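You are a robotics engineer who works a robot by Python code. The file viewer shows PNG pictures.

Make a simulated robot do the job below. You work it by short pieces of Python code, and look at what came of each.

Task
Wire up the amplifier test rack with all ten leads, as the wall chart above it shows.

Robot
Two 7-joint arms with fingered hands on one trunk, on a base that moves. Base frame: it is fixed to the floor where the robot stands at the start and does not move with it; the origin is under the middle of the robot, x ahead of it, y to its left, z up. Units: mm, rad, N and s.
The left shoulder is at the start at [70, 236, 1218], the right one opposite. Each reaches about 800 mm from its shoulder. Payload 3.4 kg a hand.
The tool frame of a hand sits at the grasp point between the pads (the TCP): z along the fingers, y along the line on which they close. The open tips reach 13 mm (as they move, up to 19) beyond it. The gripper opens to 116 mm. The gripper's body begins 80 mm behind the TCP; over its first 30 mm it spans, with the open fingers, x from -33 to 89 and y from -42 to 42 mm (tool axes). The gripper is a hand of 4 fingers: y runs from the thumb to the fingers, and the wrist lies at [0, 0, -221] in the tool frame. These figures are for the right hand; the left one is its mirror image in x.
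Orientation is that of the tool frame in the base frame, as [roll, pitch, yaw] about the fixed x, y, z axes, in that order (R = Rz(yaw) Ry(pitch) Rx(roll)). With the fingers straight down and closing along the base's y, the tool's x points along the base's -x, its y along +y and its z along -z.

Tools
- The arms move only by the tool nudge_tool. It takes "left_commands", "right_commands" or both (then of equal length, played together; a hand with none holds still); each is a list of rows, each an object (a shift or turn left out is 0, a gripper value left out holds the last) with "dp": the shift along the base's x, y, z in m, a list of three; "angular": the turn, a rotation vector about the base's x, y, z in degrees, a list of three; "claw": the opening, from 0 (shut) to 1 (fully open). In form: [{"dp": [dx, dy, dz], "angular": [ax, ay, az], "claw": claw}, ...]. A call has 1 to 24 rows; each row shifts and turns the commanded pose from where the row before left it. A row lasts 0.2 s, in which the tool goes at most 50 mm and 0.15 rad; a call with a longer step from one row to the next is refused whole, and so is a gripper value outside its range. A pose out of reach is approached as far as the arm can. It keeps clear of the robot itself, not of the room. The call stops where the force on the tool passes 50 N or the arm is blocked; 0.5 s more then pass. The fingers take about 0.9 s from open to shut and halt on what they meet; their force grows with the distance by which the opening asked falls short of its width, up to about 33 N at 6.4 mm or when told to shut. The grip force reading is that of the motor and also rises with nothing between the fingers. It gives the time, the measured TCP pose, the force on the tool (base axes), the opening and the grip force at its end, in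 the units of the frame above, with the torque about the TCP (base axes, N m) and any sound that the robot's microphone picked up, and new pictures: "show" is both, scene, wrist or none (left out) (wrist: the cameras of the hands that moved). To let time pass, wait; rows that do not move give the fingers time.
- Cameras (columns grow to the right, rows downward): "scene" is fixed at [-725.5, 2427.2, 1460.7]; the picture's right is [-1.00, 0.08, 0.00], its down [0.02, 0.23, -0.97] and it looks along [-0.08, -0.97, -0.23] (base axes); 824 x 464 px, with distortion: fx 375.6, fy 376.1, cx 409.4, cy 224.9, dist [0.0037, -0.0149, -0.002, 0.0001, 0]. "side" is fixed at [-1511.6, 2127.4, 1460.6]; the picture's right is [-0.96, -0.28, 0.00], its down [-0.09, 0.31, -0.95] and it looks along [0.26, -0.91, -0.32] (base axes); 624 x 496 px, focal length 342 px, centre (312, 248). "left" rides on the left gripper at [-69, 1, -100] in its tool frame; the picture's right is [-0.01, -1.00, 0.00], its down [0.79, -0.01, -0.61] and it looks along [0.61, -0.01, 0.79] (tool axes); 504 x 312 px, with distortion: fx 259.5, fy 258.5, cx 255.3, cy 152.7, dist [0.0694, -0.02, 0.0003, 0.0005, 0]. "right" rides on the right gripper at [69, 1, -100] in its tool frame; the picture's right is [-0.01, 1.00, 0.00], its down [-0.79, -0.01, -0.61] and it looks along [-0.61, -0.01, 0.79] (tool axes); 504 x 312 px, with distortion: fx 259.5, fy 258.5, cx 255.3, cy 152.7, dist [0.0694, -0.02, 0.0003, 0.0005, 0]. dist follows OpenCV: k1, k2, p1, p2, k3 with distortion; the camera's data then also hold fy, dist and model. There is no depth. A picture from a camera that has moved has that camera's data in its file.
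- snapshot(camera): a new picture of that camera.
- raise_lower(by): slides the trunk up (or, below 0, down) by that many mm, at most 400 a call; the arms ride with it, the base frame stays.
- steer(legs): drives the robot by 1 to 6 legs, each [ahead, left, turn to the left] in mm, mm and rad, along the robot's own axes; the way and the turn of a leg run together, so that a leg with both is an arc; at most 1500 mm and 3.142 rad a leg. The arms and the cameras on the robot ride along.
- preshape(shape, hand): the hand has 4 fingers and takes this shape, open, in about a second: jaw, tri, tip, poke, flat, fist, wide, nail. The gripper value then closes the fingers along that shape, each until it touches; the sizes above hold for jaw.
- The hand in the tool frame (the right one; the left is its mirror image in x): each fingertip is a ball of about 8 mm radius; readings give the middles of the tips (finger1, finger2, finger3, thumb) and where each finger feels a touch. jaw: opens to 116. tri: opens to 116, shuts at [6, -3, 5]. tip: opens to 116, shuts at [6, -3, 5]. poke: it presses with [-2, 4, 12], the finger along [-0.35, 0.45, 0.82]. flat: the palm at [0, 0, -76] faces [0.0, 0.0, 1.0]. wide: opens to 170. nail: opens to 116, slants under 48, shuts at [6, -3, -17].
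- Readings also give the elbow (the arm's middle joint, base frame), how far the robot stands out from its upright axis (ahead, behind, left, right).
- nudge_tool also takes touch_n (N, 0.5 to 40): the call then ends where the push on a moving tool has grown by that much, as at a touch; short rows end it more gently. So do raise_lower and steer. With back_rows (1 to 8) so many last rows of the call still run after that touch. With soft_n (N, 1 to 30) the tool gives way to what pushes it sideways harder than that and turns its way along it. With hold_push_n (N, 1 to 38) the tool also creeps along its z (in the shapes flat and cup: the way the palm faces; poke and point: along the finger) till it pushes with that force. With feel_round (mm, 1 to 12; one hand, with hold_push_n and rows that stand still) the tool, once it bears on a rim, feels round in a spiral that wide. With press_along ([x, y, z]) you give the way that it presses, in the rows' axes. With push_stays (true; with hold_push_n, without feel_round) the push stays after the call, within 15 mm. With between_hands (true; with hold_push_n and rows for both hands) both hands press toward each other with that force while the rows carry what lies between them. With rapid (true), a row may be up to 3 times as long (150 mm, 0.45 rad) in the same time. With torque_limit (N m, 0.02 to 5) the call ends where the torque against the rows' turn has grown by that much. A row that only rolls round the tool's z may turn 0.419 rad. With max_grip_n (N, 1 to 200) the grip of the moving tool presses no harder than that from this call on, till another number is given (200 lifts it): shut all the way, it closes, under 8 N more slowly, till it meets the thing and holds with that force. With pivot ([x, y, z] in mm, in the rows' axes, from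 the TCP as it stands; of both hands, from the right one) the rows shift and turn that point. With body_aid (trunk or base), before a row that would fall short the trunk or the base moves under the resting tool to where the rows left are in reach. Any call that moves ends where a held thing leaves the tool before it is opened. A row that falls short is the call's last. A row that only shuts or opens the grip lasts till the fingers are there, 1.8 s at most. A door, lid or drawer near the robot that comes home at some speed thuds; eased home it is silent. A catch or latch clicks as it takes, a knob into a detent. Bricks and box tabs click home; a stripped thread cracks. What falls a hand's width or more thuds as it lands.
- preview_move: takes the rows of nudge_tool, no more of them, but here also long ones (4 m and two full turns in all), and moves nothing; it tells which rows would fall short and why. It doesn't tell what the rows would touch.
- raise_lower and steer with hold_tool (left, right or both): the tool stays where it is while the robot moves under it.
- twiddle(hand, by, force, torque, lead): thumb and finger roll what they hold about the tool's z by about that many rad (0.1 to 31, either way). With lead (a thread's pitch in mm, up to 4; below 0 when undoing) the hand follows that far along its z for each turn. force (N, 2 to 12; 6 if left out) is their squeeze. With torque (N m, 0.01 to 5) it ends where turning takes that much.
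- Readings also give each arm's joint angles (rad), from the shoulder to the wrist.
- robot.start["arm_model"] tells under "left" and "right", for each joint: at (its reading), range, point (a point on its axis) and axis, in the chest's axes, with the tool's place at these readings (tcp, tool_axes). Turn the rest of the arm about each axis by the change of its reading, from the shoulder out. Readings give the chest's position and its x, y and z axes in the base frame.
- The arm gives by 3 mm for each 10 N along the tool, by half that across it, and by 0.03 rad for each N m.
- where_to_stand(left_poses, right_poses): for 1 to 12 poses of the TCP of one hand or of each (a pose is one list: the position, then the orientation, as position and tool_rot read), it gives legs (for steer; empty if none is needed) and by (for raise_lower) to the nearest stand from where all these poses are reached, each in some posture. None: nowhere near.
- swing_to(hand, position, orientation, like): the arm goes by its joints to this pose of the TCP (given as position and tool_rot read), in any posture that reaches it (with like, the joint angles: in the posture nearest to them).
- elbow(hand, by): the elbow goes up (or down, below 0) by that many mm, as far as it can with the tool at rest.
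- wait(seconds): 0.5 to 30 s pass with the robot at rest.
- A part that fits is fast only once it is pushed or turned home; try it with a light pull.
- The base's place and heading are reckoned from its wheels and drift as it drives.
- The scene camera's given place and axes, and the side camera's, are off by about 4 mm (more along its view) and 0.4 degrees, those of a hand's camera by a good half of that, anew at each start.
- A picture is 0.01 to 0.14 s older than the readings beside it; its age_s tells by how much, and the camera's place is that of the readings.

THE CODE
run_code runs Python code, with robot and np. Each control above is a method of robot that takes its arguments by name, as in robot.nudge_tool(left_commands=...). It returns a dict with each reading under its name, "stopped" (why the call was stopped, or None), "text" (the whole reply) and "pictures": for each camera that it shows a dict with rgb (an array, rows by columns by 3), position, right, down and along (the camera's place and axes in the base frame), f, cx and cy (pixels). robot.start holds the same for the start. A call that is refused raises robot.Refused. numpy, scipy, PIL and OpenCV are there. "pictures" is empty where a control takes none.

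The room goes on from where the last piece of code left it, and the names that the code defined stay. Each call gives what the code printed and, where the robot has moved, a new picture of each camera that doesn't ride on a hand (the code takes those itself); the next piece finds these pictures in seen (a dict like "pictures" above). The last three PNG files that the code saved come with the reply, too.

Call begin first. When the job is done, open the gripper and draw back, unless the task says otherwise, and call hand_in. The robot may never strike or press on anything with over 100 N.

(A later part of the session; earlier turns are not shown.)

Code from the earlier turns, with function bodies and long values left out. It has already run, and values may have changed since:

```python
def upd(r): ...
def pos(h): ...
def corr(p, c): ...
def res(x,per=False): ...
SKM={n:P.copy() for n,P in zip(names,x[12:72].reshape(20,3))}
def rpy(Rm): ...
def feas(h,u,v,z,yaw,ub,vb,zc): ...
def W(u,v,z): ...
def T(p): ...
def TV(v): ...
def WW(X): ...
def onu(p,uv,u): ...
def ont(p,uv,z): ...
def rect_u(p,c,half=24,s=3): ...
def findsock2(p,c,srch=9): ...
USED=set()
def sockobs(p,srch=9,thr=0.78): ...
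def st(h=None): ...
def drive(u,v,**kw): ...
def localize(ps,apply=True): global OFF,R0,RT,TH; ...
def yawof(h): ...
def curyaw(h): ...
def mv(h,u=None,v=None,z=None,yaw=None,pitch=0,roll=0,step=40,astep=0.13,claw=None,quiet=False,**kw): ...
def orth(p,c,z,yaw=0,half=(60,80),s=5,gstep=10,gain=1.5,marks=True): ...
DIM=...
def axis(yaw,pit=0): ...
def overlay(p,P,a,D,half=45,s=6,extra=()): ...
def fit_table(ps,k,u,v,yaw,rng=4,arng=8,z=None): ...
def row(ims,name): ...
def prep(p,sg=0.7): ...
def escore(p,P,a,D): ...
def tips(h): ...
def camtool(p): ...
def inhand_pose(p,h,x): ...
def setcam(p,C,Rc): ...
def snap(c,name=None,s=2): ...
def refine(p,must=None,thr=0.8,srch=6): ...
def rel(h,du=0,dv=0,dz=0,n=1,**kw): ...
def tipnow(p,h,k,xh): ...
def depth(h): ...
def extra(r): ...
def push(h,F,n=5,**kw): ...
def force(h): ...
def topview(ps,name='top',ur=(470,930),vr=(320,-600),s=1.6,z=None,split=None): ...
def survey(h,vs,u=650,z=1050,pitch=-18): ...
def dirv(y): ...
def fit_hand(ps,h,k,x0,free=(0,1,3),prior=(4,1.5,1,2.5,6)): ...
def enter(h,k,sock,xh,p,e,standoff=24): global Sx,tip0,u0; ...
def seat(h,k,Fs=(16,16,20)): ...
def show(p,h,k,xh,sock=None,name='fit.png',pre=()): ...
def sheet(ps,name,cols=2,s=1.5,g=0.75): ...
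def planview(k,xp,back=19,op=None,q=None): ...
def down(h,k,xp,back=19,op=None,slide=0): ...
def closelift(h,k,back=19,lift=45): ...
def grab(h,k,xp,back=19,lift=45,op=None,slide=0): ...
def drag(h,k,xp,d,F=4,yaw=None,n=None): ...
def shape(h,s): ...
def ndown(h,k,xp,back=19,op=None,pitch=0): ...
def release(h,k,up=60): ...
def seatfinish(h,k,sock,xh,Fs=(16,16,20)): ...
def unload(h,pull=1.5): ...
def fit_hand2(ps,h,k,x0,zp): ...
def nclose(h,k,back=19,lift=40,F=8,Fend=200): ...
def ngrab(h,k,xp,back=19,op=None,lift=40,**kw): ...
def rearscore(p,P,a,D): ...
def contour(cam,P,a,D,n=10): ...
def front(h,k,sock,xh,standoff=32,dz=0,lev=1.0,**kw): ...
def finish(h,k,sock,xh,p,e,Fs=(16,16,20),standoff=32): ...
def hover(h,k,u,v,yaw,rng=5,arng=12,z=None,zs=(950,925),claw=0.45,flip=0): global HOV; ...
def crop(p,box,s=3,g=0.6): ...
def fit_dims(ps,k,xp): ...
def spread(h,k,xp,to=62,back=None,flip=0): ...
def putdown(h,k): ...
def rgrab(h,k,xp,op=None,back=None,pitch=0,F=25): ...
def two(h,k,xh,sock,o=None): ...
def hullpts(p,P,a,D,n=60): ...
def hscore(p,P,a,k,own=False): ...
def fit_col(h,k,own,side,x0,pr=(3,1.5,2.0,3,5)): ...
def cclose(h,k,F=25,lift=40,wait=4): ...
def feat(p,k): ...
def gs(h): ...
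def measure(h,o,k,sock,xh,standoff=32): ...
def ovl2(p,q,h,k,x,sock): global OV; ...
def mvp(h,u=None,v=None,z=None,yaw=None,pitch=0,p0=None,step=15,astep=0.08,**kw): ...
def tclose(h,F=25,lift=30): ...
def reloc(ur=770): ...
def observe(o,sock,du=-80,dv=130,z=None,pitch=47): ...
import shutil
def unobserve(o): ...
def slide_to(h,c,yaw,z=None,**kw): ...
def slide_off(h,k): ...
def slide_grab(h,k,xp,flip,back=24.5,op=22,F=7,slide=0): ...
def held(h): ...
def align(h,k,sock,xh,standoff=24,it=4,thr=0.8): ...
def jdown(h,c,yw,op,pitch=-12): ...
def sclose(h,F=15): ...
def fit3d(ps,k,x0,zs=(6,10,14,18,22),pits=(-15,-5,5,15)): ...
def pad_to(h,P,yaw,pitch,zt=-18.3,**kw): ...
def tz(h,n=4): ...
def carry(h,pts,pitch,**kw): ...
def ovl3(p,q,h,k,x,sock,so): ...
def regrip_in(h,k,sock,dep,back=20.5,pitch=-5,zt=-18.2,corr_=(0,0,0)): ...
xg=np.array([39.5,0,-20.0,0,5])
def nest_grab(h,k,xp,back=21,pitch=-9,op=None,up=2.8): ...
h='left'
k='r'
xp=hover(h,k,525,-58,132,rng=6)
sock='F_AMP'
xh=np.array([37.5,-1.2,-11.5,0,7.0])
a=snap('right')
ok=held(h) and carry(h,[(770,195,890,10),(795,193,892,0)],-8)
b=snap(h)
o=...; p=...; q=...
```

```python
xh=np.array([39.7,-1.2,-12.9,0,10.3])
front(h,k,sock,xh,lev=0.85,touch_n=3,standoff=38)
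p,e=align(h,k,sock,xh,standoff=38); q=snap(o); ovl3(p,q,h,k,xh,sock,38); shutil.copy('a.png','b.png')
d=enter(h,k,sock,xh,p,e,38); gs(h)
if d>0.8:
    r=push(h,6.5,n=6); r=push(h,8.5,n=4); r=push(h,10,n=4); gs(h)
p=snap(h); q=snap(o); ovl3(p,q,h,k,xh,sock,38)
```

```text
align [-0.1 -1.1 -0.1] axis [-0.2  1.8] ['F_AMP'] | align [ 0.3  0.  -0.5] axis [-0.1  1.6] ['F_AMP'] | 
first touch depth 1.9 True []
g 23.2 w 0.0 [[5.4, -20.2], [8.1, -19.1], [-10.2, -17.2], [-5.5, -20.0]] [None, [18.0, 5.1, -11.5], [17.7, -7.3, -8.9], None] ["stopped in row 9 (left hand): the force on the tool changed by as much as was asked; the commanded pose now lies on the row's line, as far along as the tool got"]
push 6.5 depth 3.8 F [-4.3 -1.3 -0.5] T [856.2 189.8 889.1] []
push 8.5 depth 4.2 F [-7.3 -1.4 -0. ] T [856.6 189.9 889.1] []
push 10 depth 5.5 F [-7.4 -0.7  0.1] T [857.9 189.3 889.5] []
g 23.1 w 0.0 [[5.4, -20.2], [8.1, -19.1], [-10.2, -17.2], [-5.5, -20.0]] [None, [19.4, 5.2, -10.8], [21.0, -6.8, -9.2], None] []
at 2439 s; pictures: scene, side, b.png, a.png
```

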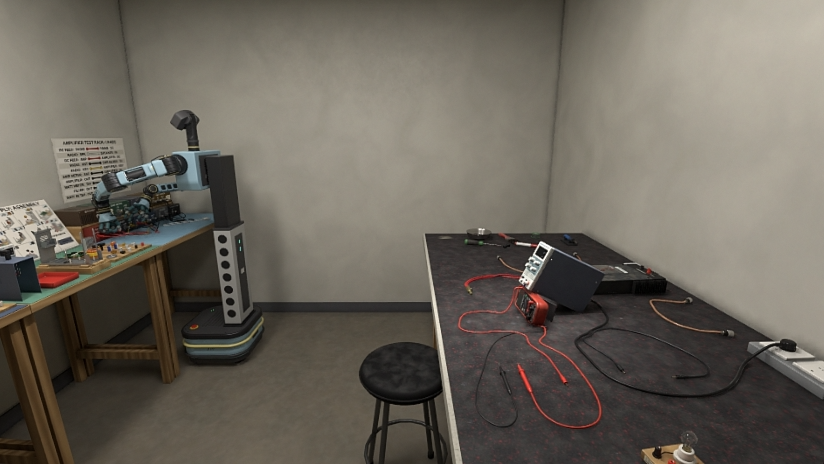

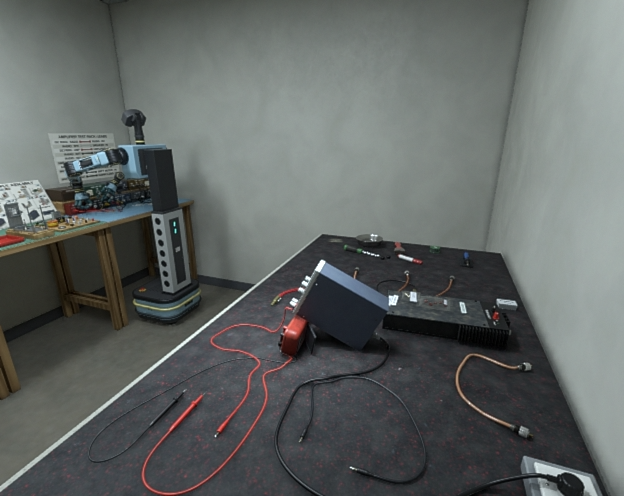

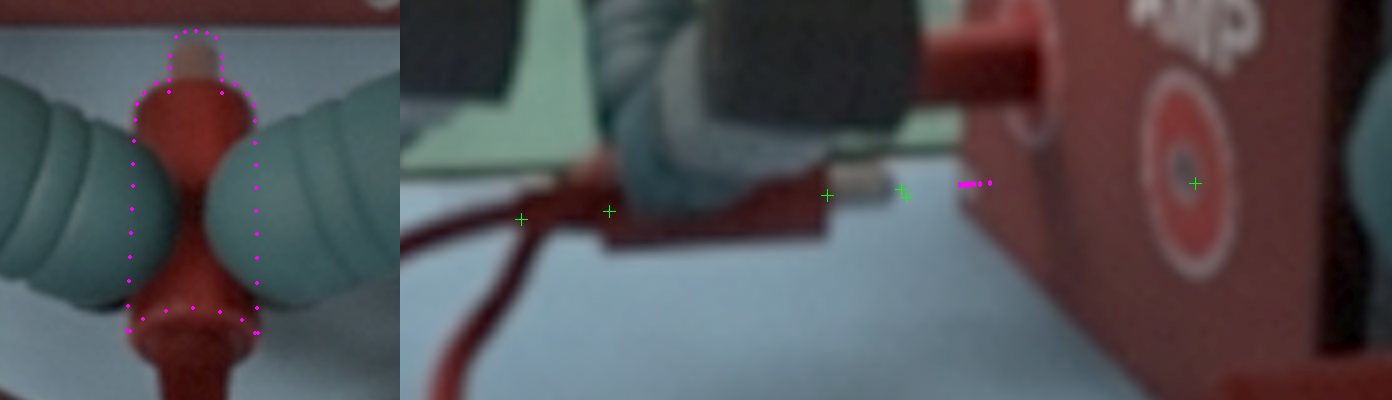

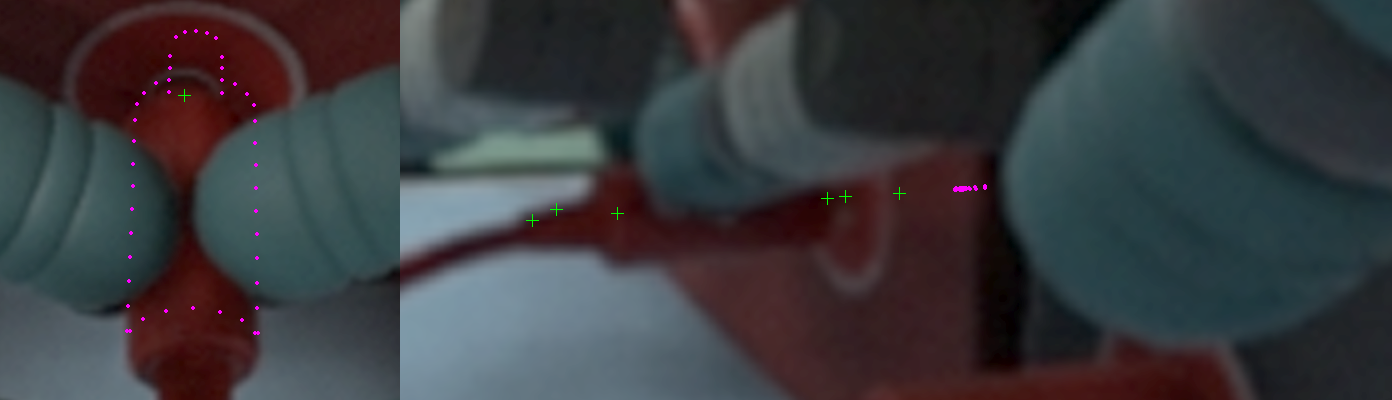

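```python
vv=np.mean([T(snap(h)['tp'])[1] for i in range(3)]); print(vv)
regrip_in(h,k,sock,6.0,zt=-19.3,corr_=(0,vv+1.8-SKM[sock][1],0))
p=snap(h); q=snap(o); ovl3(p,q,h,k,xg,sock,38)
```

```text
190.30634670565715
free [ 0.2 -0.  -0.1]
pad err [ 0.5 -0.1 -0.4]
[-0.5  0.1  0.3]
at 2443 s; pictures: scene, side, a.png
```

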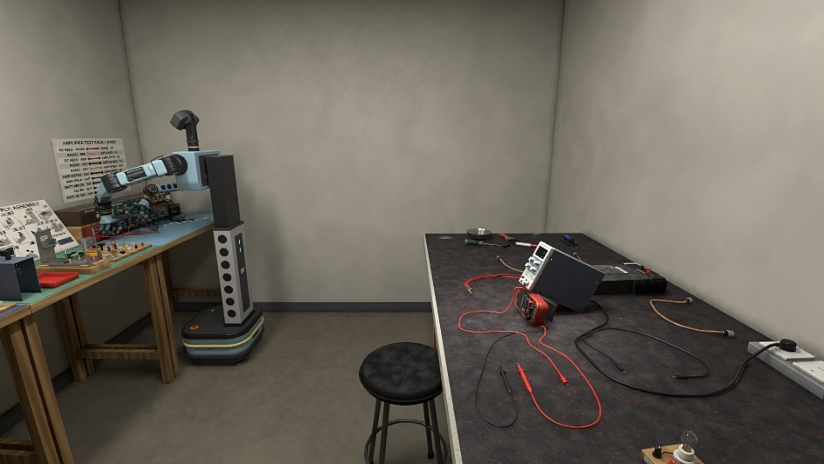

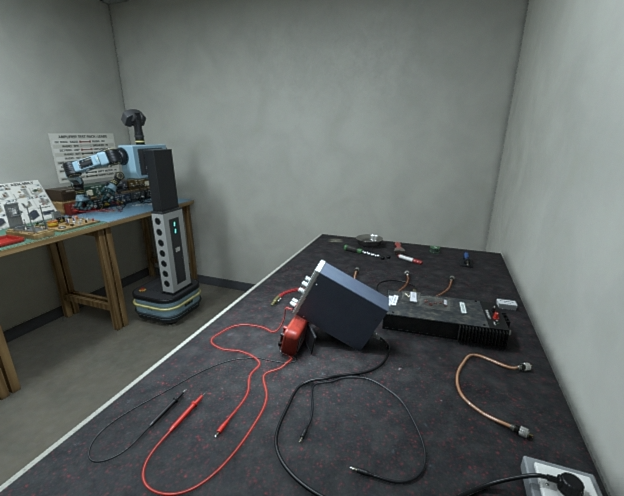

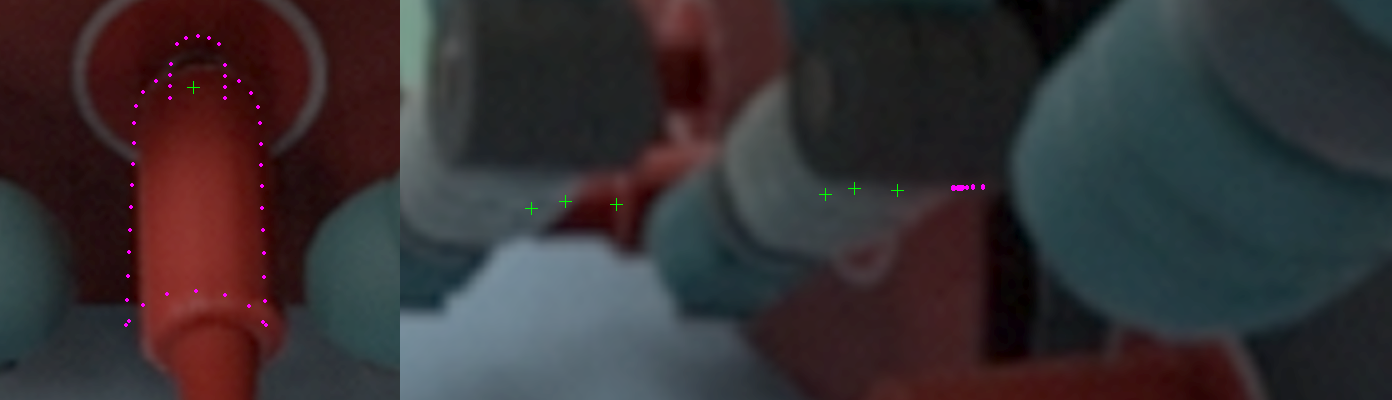

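```python
rel(h,dv=-1.0)
upd(robot.nudge_tool(left_commands=[{'claw':0}]+[{'dp':[0,0,0]}]*2,max_grip_n=200)); tz(h,1); print(force(h))
r=push(h,16,n=10); gs(h); got=any('heard' in l for l in extra(r))
if not got: r=push(h,17,n=8); gs(h); got=any('heard' in l for l in extra(r))
p=snap(h); q=snap(o); ovl3(p,q,h,k,xg,sock,38)
if got:
    rel(o,du=-25,dv=-30,dz=80,n=4); mv(o,740,-100,1070,yaw=30); mv(o,730,-300,1060,yaw=0)
    print('held',unload(h)); USED.add(sock); print(release(h,k))
    mv(h,780,200,1040,yaw=0)
    pl=survey('left',[140],z=1060,u=620); mv('left',720,230,1060,yaw=0)
    pr=survey('right',[-80,-300],z=1060,u=630)
    topview(pl+pr,ur=(470,930),vr=(320,-480),s=1.7)
```

```text
touch [[19.5, 7.4, -19.0], [18.7, -5.3, -19.2]] tips [[11.4, -18.5], [-8.8, -19.9]] g 33.1
[ 0.15   0.012 -0.07 ]
push 16 depth 9.7 F [-10.1   0.1   0.5] T [862.1 192.6 878. ] ['heard: snap']
g 33.1 w 0.0 [[6.6, -15.9], [11.4, -18.5], [-8.8, -19.9], [-3.5, -17.1]] [None, [18.7, 7.1, -19.1], [18.8, -4.8, -18.9], None] ['heard: snap']
pull [2.1 1.6 1.2] depth 10.2
push 8 depth 10.8 F [-6.8  2.   1.1] T [863.2 192.7 877.9] []
held True
True
at 2481 s; pictures: scene, side, a.png, top.png
```

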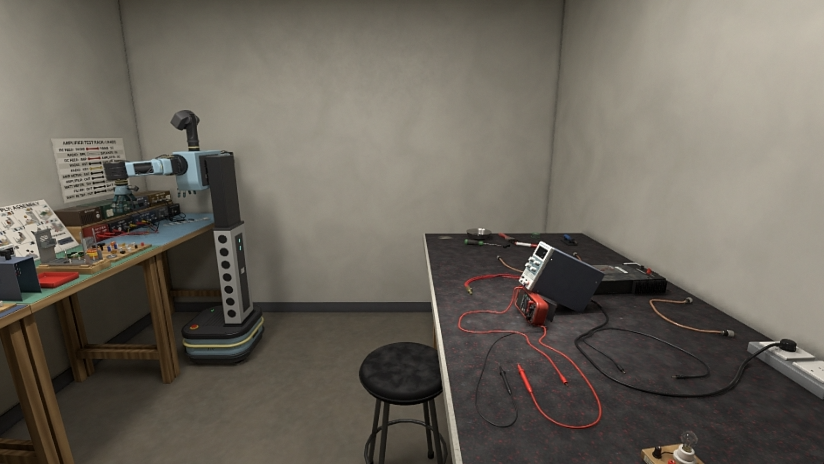

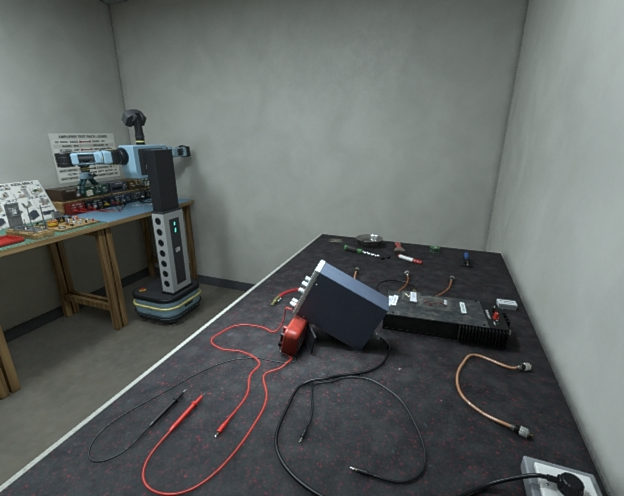

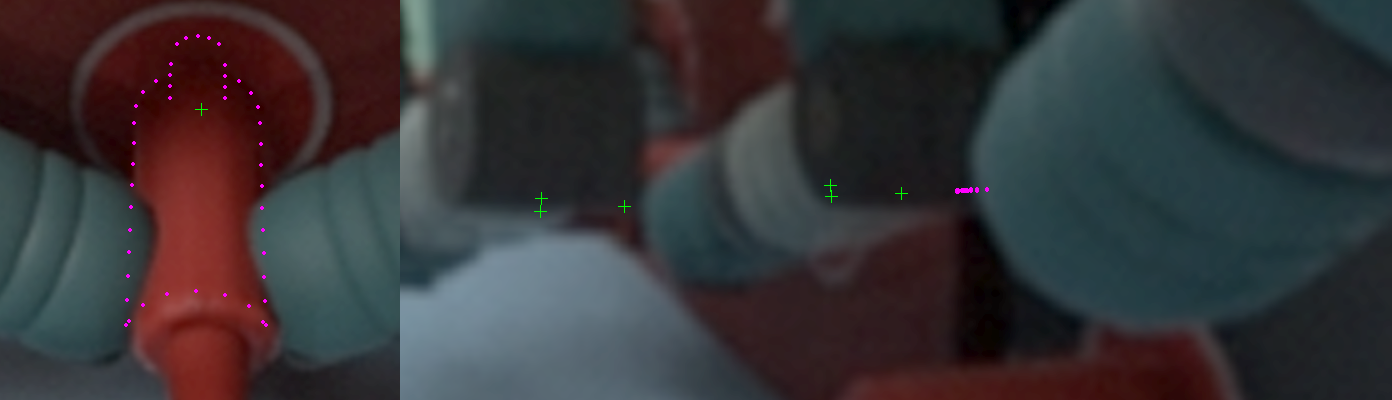

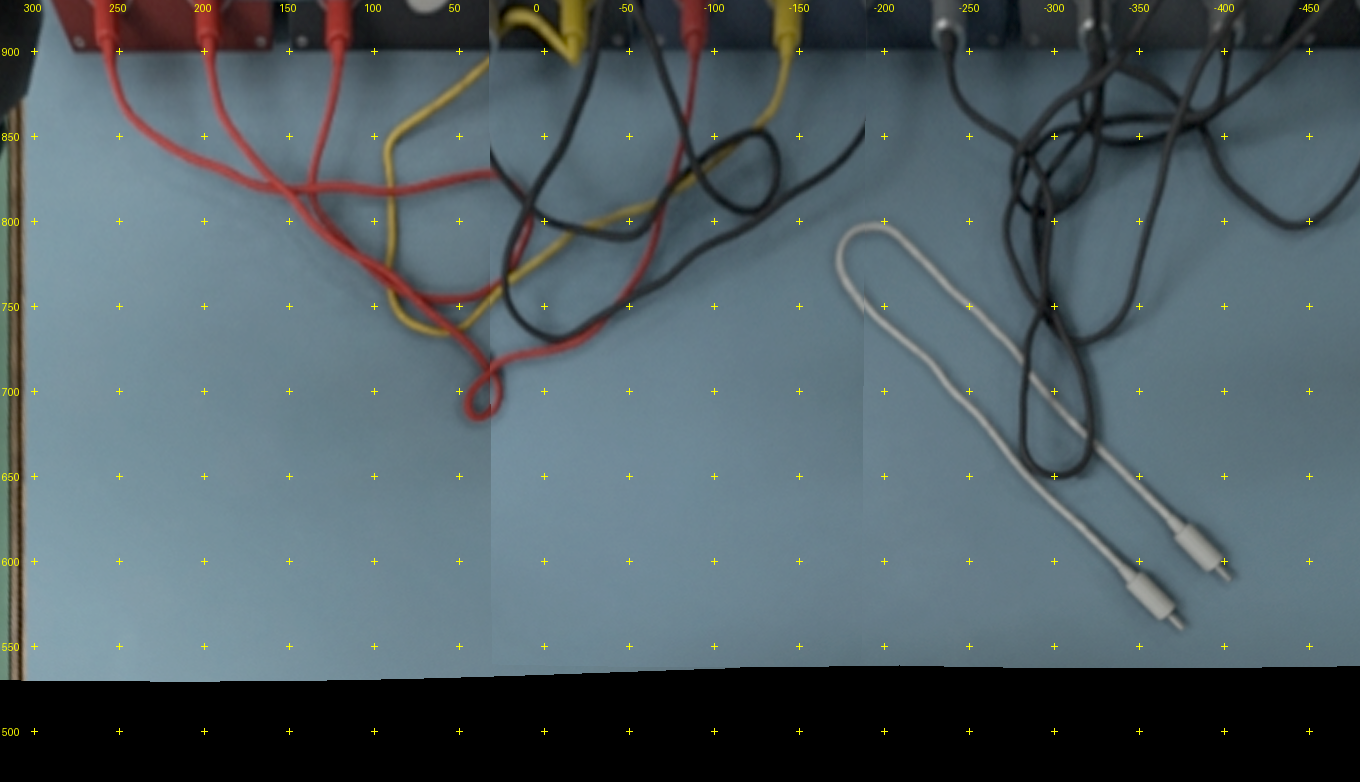

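```python
h='right'; k='w'; DIM['w']=dict(R=6.3,L=28,r=1.8,l=13,ch=0.5)
upd(robot.raise_lower(by=35)); shape(h,'jaw')
mv(h,640,-330,1010,yaw=-80,claw=0.45); st(h)
mv(h,605,-335,960,yaw=-134); st(h)
xp=hover(h,k,581,-357,-134,rng=6); st(h)
y,ims=fit_dims([HOV[2]],k,xp)
row([ims[0],HOV[1],planview(k,xp,back=20,op=20)],'a.png')
```

```text
right T [ 639.  -329.7 1009.6] elb [ 425. -512. 1345.] F [-0.8  0.3 -0.5] w 51.1 g 0.1 q [ 0.87  1.72 -1.33  2.47  1.26 -1.21  0.64]
t 2486.0 stop None chest z 1332.7
right T [ 606.5 -333.1  960.1] elb [ 421. -517. 1345.] F [-1.2  0.5  0.7] w 51.6 g 0.0 q [ 0.75  1.74 -1.47  2.46  1.05 -1.04  1.65]
t 2488.1 stop None chest z 1332.7
plug centre [ 577.5 -357.9 -135.3] score 4.34
plug centre [ 577.2 -356.8 -135.3] score 4.39
right T [ 593.2 -341.   925.2] elb [ 432. -513. 1338.] F [ 0.1 -0.2 -0.3] w 51.6 g 0.0 q [ 0.68  1.69 -1.54  2.39  0.92 -0.95  1.71]
t 2490.4 stop None chest z 1333.2
dims [   6.5   26.8    1.6   12.3  576.8 -357.1 -135. ] 4.51
at 2490 s; pictures: scene, side, a.png
```

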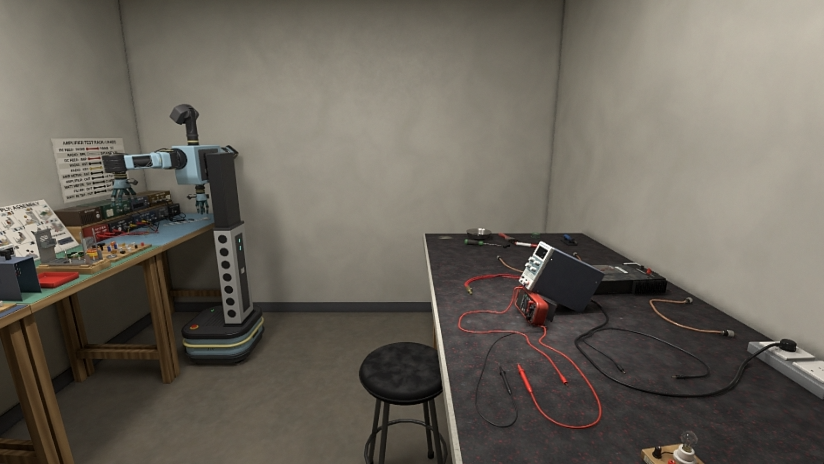

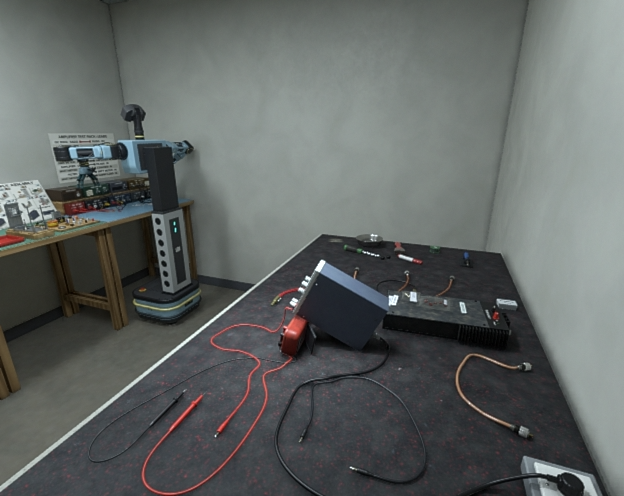

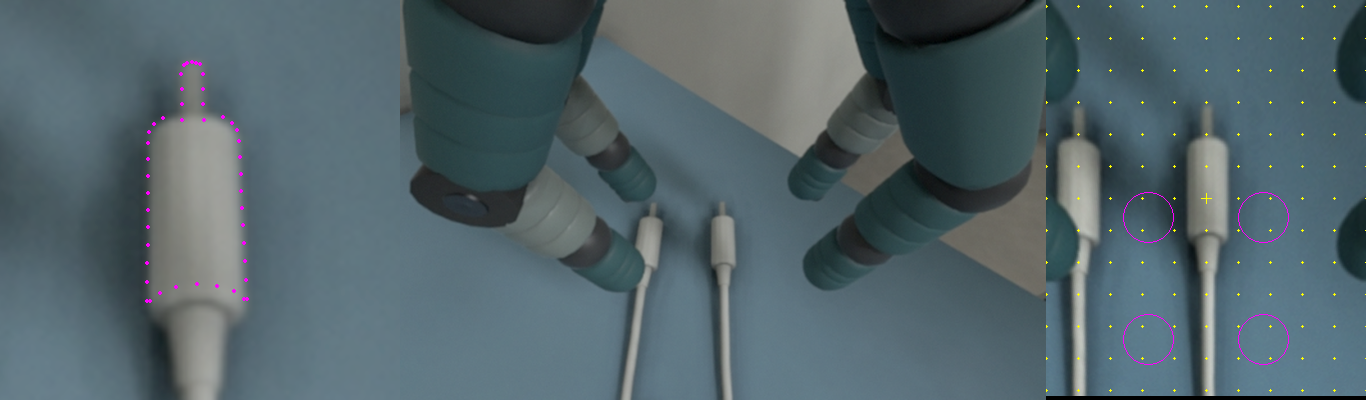

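```python
DIM['w']=dict(R=6.3,L=27.5,r=1.75,l=12.5,ch=0.5)
mv(h,585,-350,925,yaw=-45); mv(h,565,-370,920,yaw=45); st(h)
shape(h,'nail')
q0=nest_grab(h,k,[xp[0],xp[1],xp[2]+180],back=14,pitch=-8,op=19); st(h)
sheet([q0],'a.png')
```

```text
right T [ 565.3 -370.4  919.6] elb [ 422. -512. 1373.] F [-0.3 -0.7 -0.4] w 51.6 g 0.0 q [ 0.36  1.83 -1.34  2.4   0.91 -0.76 -1.46]
t 2497.1 stop None chest z 1328.0
ndown: err [0.1 0.8] z 855.7 touch
tips [[19.3, 17.5, -17.1], [-19.1, 17.6, -16.9], [-19.8, -17.9, -16.7], [18.9, -18.8, -16.9]] []
touch [[-18.2, 4.7, -12.4], [-19.6, -5.5, -13.2]] tips [[9.4, -19.1], [-8.9, -17.6]] g 5.0
touch [[-19.1, 4.9, -13.4], [-18.5, -4.2, -12.8]] tips [[9.4, -19.1], [-8.9, -17.6]] g 4.6
touch [[-17.8, 6.5, -9.2], [-18.4, -6.4, -9.6]] tips [[9.4, -19.1], [-9.2, -17.5]] g 20.8
right T [ 563.6 -370.2  867.3] elb [ 450. -513. 1305.] F [-0.   0.1  0. ] w 0.0 g 20.8 q [ 0.32  1.57 -1.32  2.23  0.83 -0.98 -1.4 ]
t 2511.4 stop None chest z 1328.0
at 2511 s; pictures: scene, side, a.png
```

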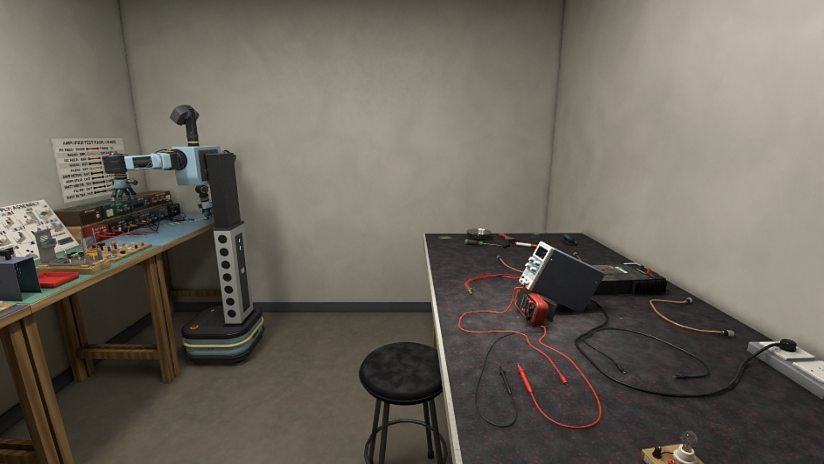

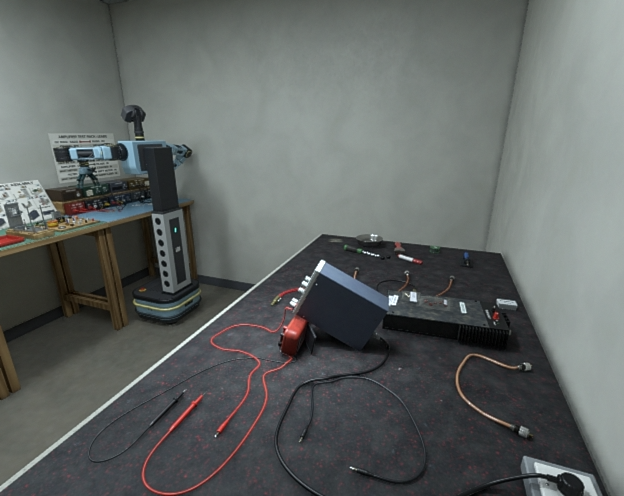

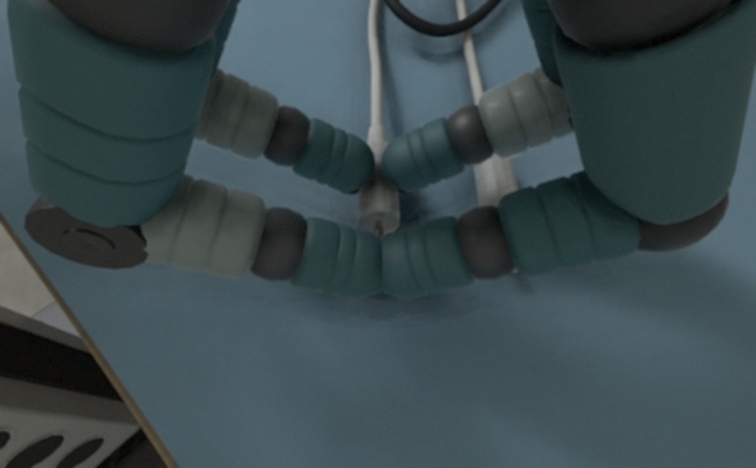

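```python
ok=carry(h,[(580,-290,873,25),(585,-180,873,0),(590,-60,873,-30),(605,60,873,-50),(625,150,873,-60)],-8); st(h)
def laydown(h,k):
    r=rel(h,dz=859-T(pos(h))[2],n=7,touch_n=2.0); print('laid at',np.round(T(pos(h)),1))
    upd(robot.nudge_tool(**{h+'_commands':[{'claw':21/116}]+[{'dp':[0,0,0]}]*2},max_grip_n=200)); rel(h,dz=60,n=5)
if ok: laydown(h,k)
mv(h,640,0,1020,yaw=-20,claw=0.9); pr=survey('right',[-30,-280],z=1060,u=625)
topview(pr,ur=(470,930),vr=(320,-480),s=1.7)
```

```text
(580, -290, 873, 25) [[-16.9, 7.0, -9.0], [-18.6, -6.1, -8.8]] [-0.5  0.1 -0.2]
(585, -180, 873, 0) [[-17.8, 6.0, -9.2], [-17.4, -5.5, -8.9]] [0.1 0.2 1.1]
(590, -60, 873, -30) [[-18.1, 6.3, -9.3], [-18.5, -6.1, -8.7]] [0.6 0.2 0.3]
(605, 60, 873, -50) [[-17.9, 6.2, -8.4], [-17.7, -6.0, -8.5]] [ 0.1 -0.3  0.2]
(625, 150, 873, -60) [[-18.4, 6.4, -9.3], [-18.1, -6.3, -9.4]] [-1.  -0.6 -1.2]
right T [625.8 152.8 873.6] elb [ 567. -172. 1100.] F [-1.  -0.6 -1.2] w 0.0 g 22.8 q [ 0.52 -0.15 -1.36  1.38  0.57 -1.53  0.85]
t 2536.4 stop None chest z 1327.8
laid at [625.5 151.4 861.4]
at 2550 s; pictures: scene, side, top.png
```

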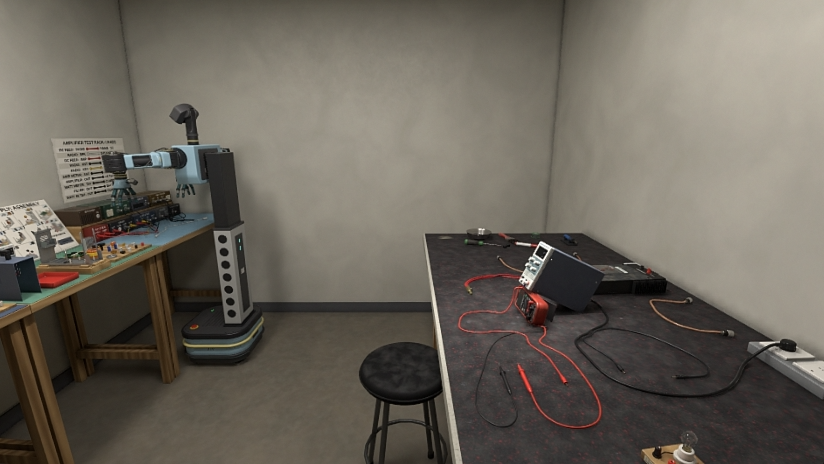

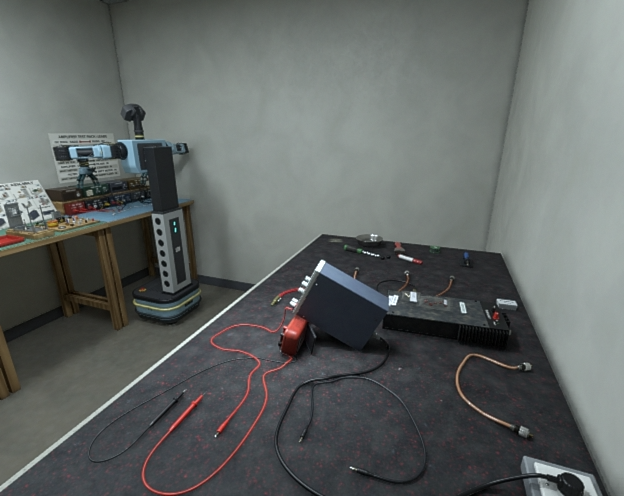

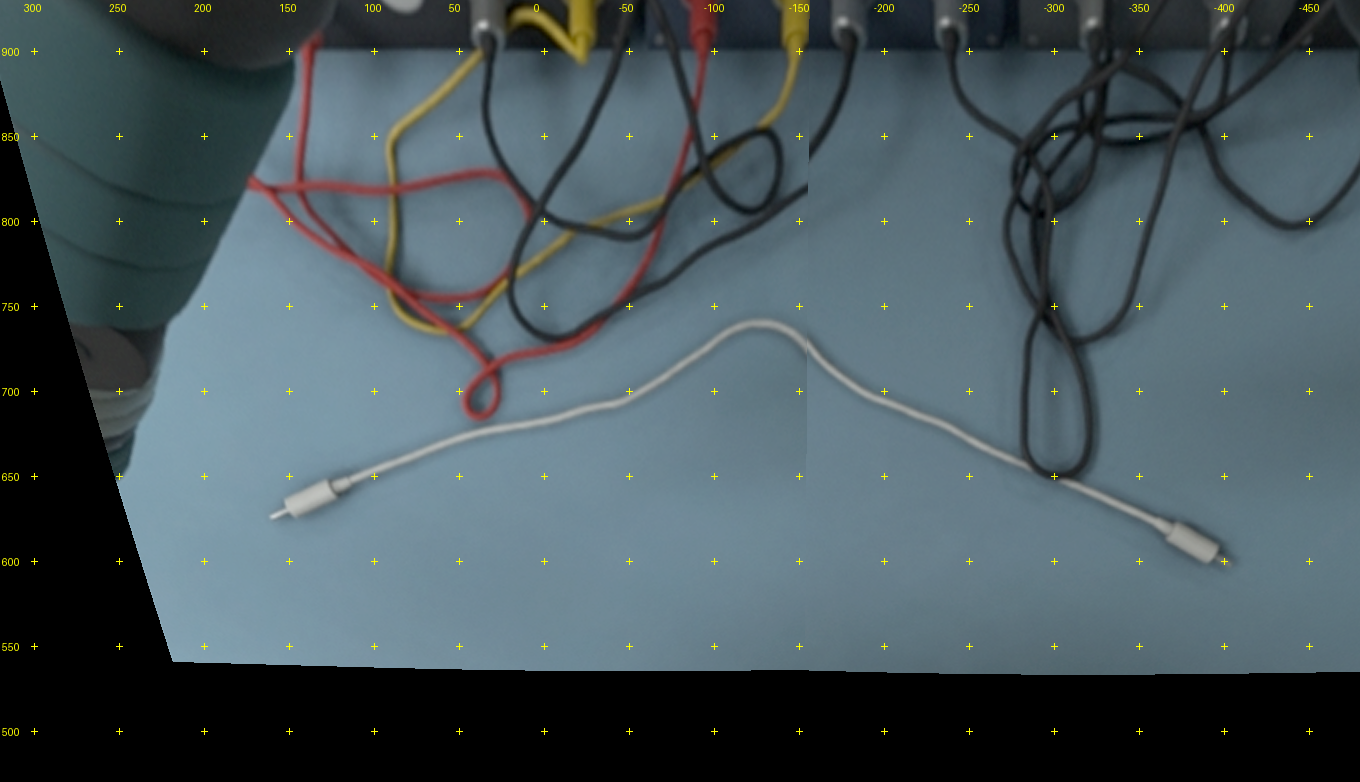

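```python
mv(h,625,-380,1000,yaw=40,claw=0.45); mv(h,605,-398,960,yaw=62); st(h)
xp=hover(h,k,611,-381,-118,flip=180,rng=6); st(h); pre=[HOV[0],HOV[1]]
q0=nest_grab(h,k,[xp[0],xp[1],xp[2]+180],back=14,pitch=-8,op=20)
ok=held(h) and carry(h,[(565,-350,873,40),(555,-260,873,10),(555,-150,873,-15),(570,-40,873,-45),(575,50,873,-55)],-8); st(h)
if ok: laydown(h,k)
mv(h,640,0,1020,yaw=-20,claw=0.9); pr=survey('right',[20],z=1060,u=610)
topview(pr,ur=(470,930),vr=(320,-300),s=1.9); row(pre,'a.png')
mv(h,730,-300,1060,yaw=0)
```

```text
right T [ 604.4 -398.1  961.3] elb [ 399. -510. 1381.] F [ 0.2  0.1 -0.1] w 52.3 g 0.0 q [ 0.72  1.88 -1.46  2.34  1.21 -0.9  -2.04]
t 2553.3 stop None chest z 1334.2
plug centre [ 608.4 -380.5 -120.6] score 3.72
plug centre [ 607.8 -380.2 -120. ] score 3.55
right T [ 597.  -400.4  924.1] elb [ 413. -512. 1363.] F [-0.6  0.4 -0.4] w 52.3 g 0.2 q [ 0.67  1.8  -1.52  2.27  1.09 -0.83 -1.93]
t 2555.3 stop None chest z 1334.2
ndown: err [0.2 0.4] z 854.8 touch
tips [[18.4, 18.1, -16.7], [-19.2, 17.2, -18.3], [-18.8, -18.1, -18.5], [19.6, -17.6, -17.4]] [('right_touch', [None, [-23.5, 15.3, -8.9], [-23.2, -15.3, -9.3], None])]
touch [[-19.0, 4.0, -16.3], [-18.7, -5.4, -15.3]] tips [[9.8, -18.5], [-9.7, -17.7]] g 9.6
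touch [[-18.1, 5.1, -14.5], [-17.9, -5.3, -13.4]] tips [[10.1, -18.1], [-9.3, -17.6]] g 23.0
touch [[-17.6, 4.9, -13.8], [-17.6, -5.1, -13.8]] tips [[10.1, -18.1], [-9.3, -17.6]] g 23.2
(565, -350, 873, 40) [[-17.1, 4.9, -13.7], [-17.3, -5.0, -14.2]] [ 0.3  0.2 -0.6]
(555, -260, 873, 10) [[-17.0, 5.4, -13.3], [-17.1, -4.9, -13.0]] [ 0.9 -0.5 -0.2]
(555, -150, 873, -15) [[-17.7, 5.1, -13.2], [-18.2, -5.5, -12.9]] [ 0.1 -0.7 -0.2]
(570, -40, 873, -45) [[-18.0, 4.6, -11.3], [-17.5, -5.8, -13.6]] [ 0.5  0.  -0.4]
(575, 50, 873, -55) [[-18.9, 5.1, -11.8], [-18.0, -4.1, -12.8]] [-0.8 -0.1  0.5]
right T [573.7  50.9 871.5] elb [ 540. -274. 1083.] F [-0.8 -0.1  0.5] w 0.1 g 22.9 q [ 0.39  0.23 -1.39  1.84  0.52 -1.58  0.84]
t 2592.5 stop None chest z 1333.7
laid at [574.5  49.9 860.5]
at 2606 s; pictures: scene, side, top.png, a.png
```

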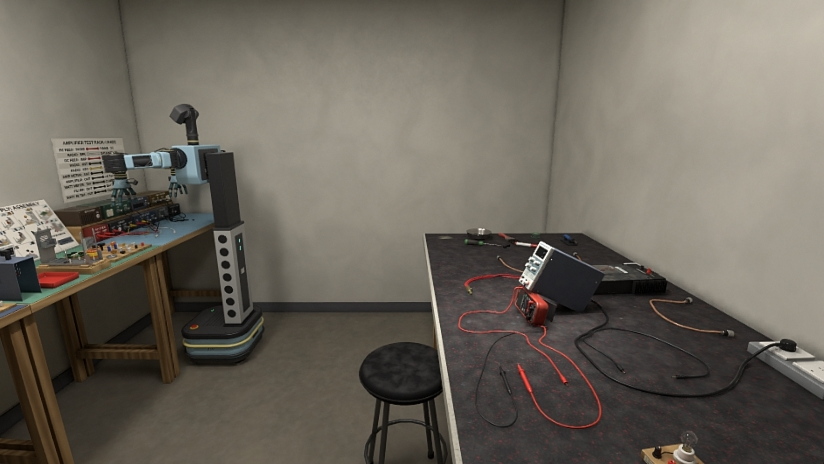

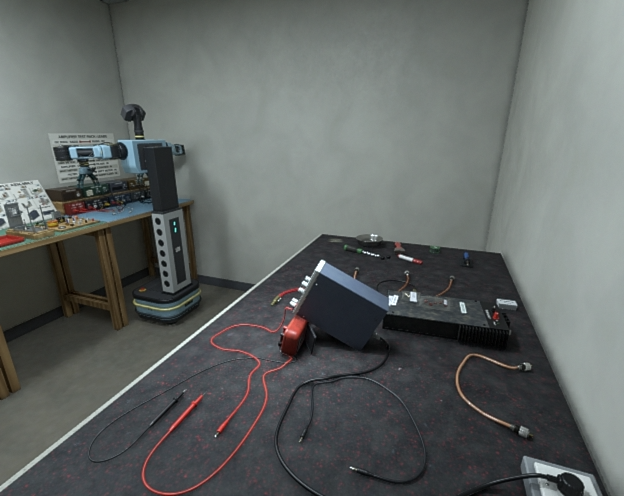

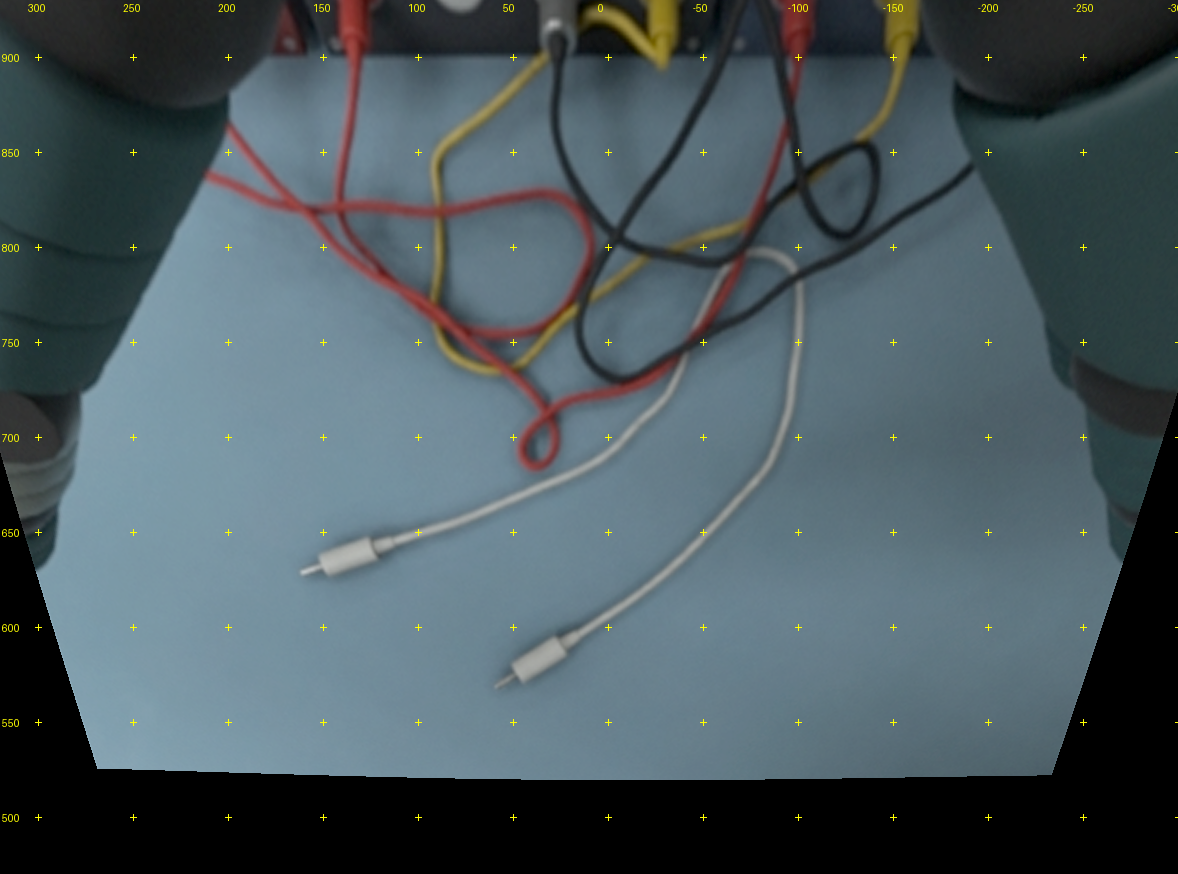

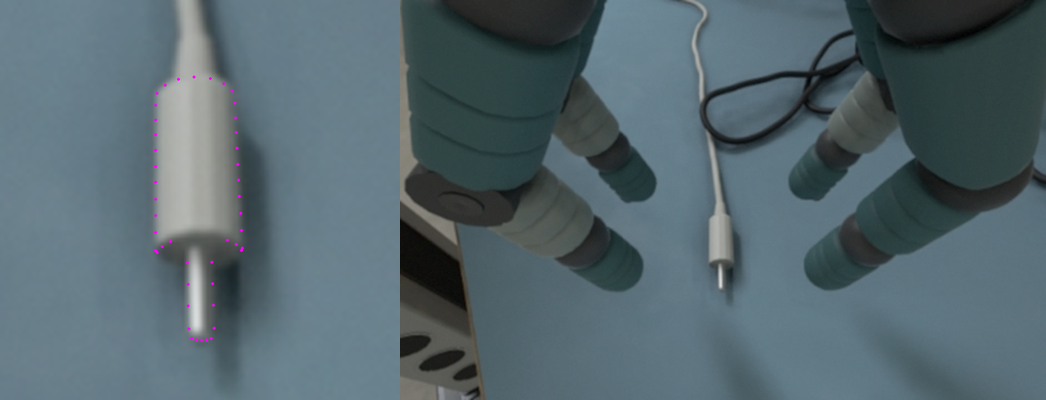

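```python
h='left'; sock='R_SPK'
mv(h,670,130,1000,yaw=110,claw=0.45)
xp=hover(h,k,637,136,110,rng=6); pre=[HOV[0],HOV[1]]; row(pre,'b.png')
q0=nest_grab(h,k,xp,back=21,pitch=-9)
upd(robot.raise_lower(by=-32,hold_tool='left'))
xh=np.array([38,0,-12.0,0,8.0])
ok=held(h) and carry(h,[(660,160,880,90),(730,130,905,30),(790,78,902,0)],-8)
if ok:
    front(h,k,sock,xh,lev=0.85,touch_n=3,standoff=36); gs(h)
    p,e=align(h,k,sock,xh,standoff=36)
    o='right'; shape(o,'nail'); mv(o,780,-110,1040,yaw=82,claw=0.7); mv(o,800,-65,1000,yaw=82,pitch=38,step=25,touch_n=3); mv(o,800,-58,975,yaw=82,pitch=42,step=15,touch_n=3); st(o)
    p,s1=refine(snap(h),sock,thr=0.7); q,s2=refine(snap(o),thr=0.7); print(s1,s2)
    sheet([p,q],'c.png'); ovl3(p,q,h,k,xh,sock,36)
```

```text
plug centre [635.8 135.2 109.4] score 4.7
plug centre [635.9 135.  109.3] score 4.58
ndown: err [-0.4  1.8] z 855.5 touch
tips [[-19.2, 18.6, -17.1], [19.0, 17.7, -17.6], [19.4, -17.9, -18.3], [-20.2, -17.8, -19.0]] [('left_touch', [None, [22.8, 15.6, -9.0], [23.6, -16.1, -9.8], None])]
touch [[19.6, 4.4, -13.5], [18.1, -5.1, -12.6]] tips [[8.5, -17.7], [-8.2, -17.7]] g 4.8
touch [[20.6, 5.7, -13.3], [17.8, -4.1, -12.7]] tips [[8.5, -17.7], [-8.2, -17.7]] g 4.9
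touch [[19.0, 6.4, -9.5], [19.1, -5.8, -9.1]] tips [[8.8, -17.2], [-8.2, -17.7]] g 21.3
(660, 160, 880, 90) [[18.1, 6.3, -8.9], [19.4, -6.1, -8.9]] [-0.4 -0.3 -1.1]
(730, 130, 905, 30) [[18.1, 5.8, -8.5], [17.8, -6.1, -9.3]] [ 0.3 -0.4 -0.3]
(790, 78, 902, 0) [[17.6, 6.5, -8.7], [18.3, -6.0, -8.9]] [-0.1  0.2  0.2]
g 23.3 w 0.0 [[5.1, -19.1], [8.8, -17.2], [-8.2, -17.7], [-5.2, -20.4]] [None, [17.8, 5.9, -9.0], [20.2, -6.2, -9.6], None] []
align [-0.2 -0.8 -0.3] axis [-0.2  1.4] ['R_SPK'] | align [-0.2 -1.1 -0.2] axis [-0.1  1.4] ['R_SPK'] | align [ 0.2  0.9 -0.1] axis [-0.1  1.4] ['R_SPK'] | align [ 0.1  0.1 -0. ] axis [-0.1  1.4] ['R_SPK'] | 
right T [799.7 -57.2 975.4] elb [ 584. -436. 1189.] F [ 0.3  0.1 -0.7] w 81.3 g 0.1 q [ 0.87  0.9  -1.27  1.9   1.51 -0.82 -2.22]
t 2651.5 stop None chest z 1303.5
refine: not seen None []
['R_SPK'] []
at 2652 s; pictures: scene, side, b.png, c.png, a.png
```

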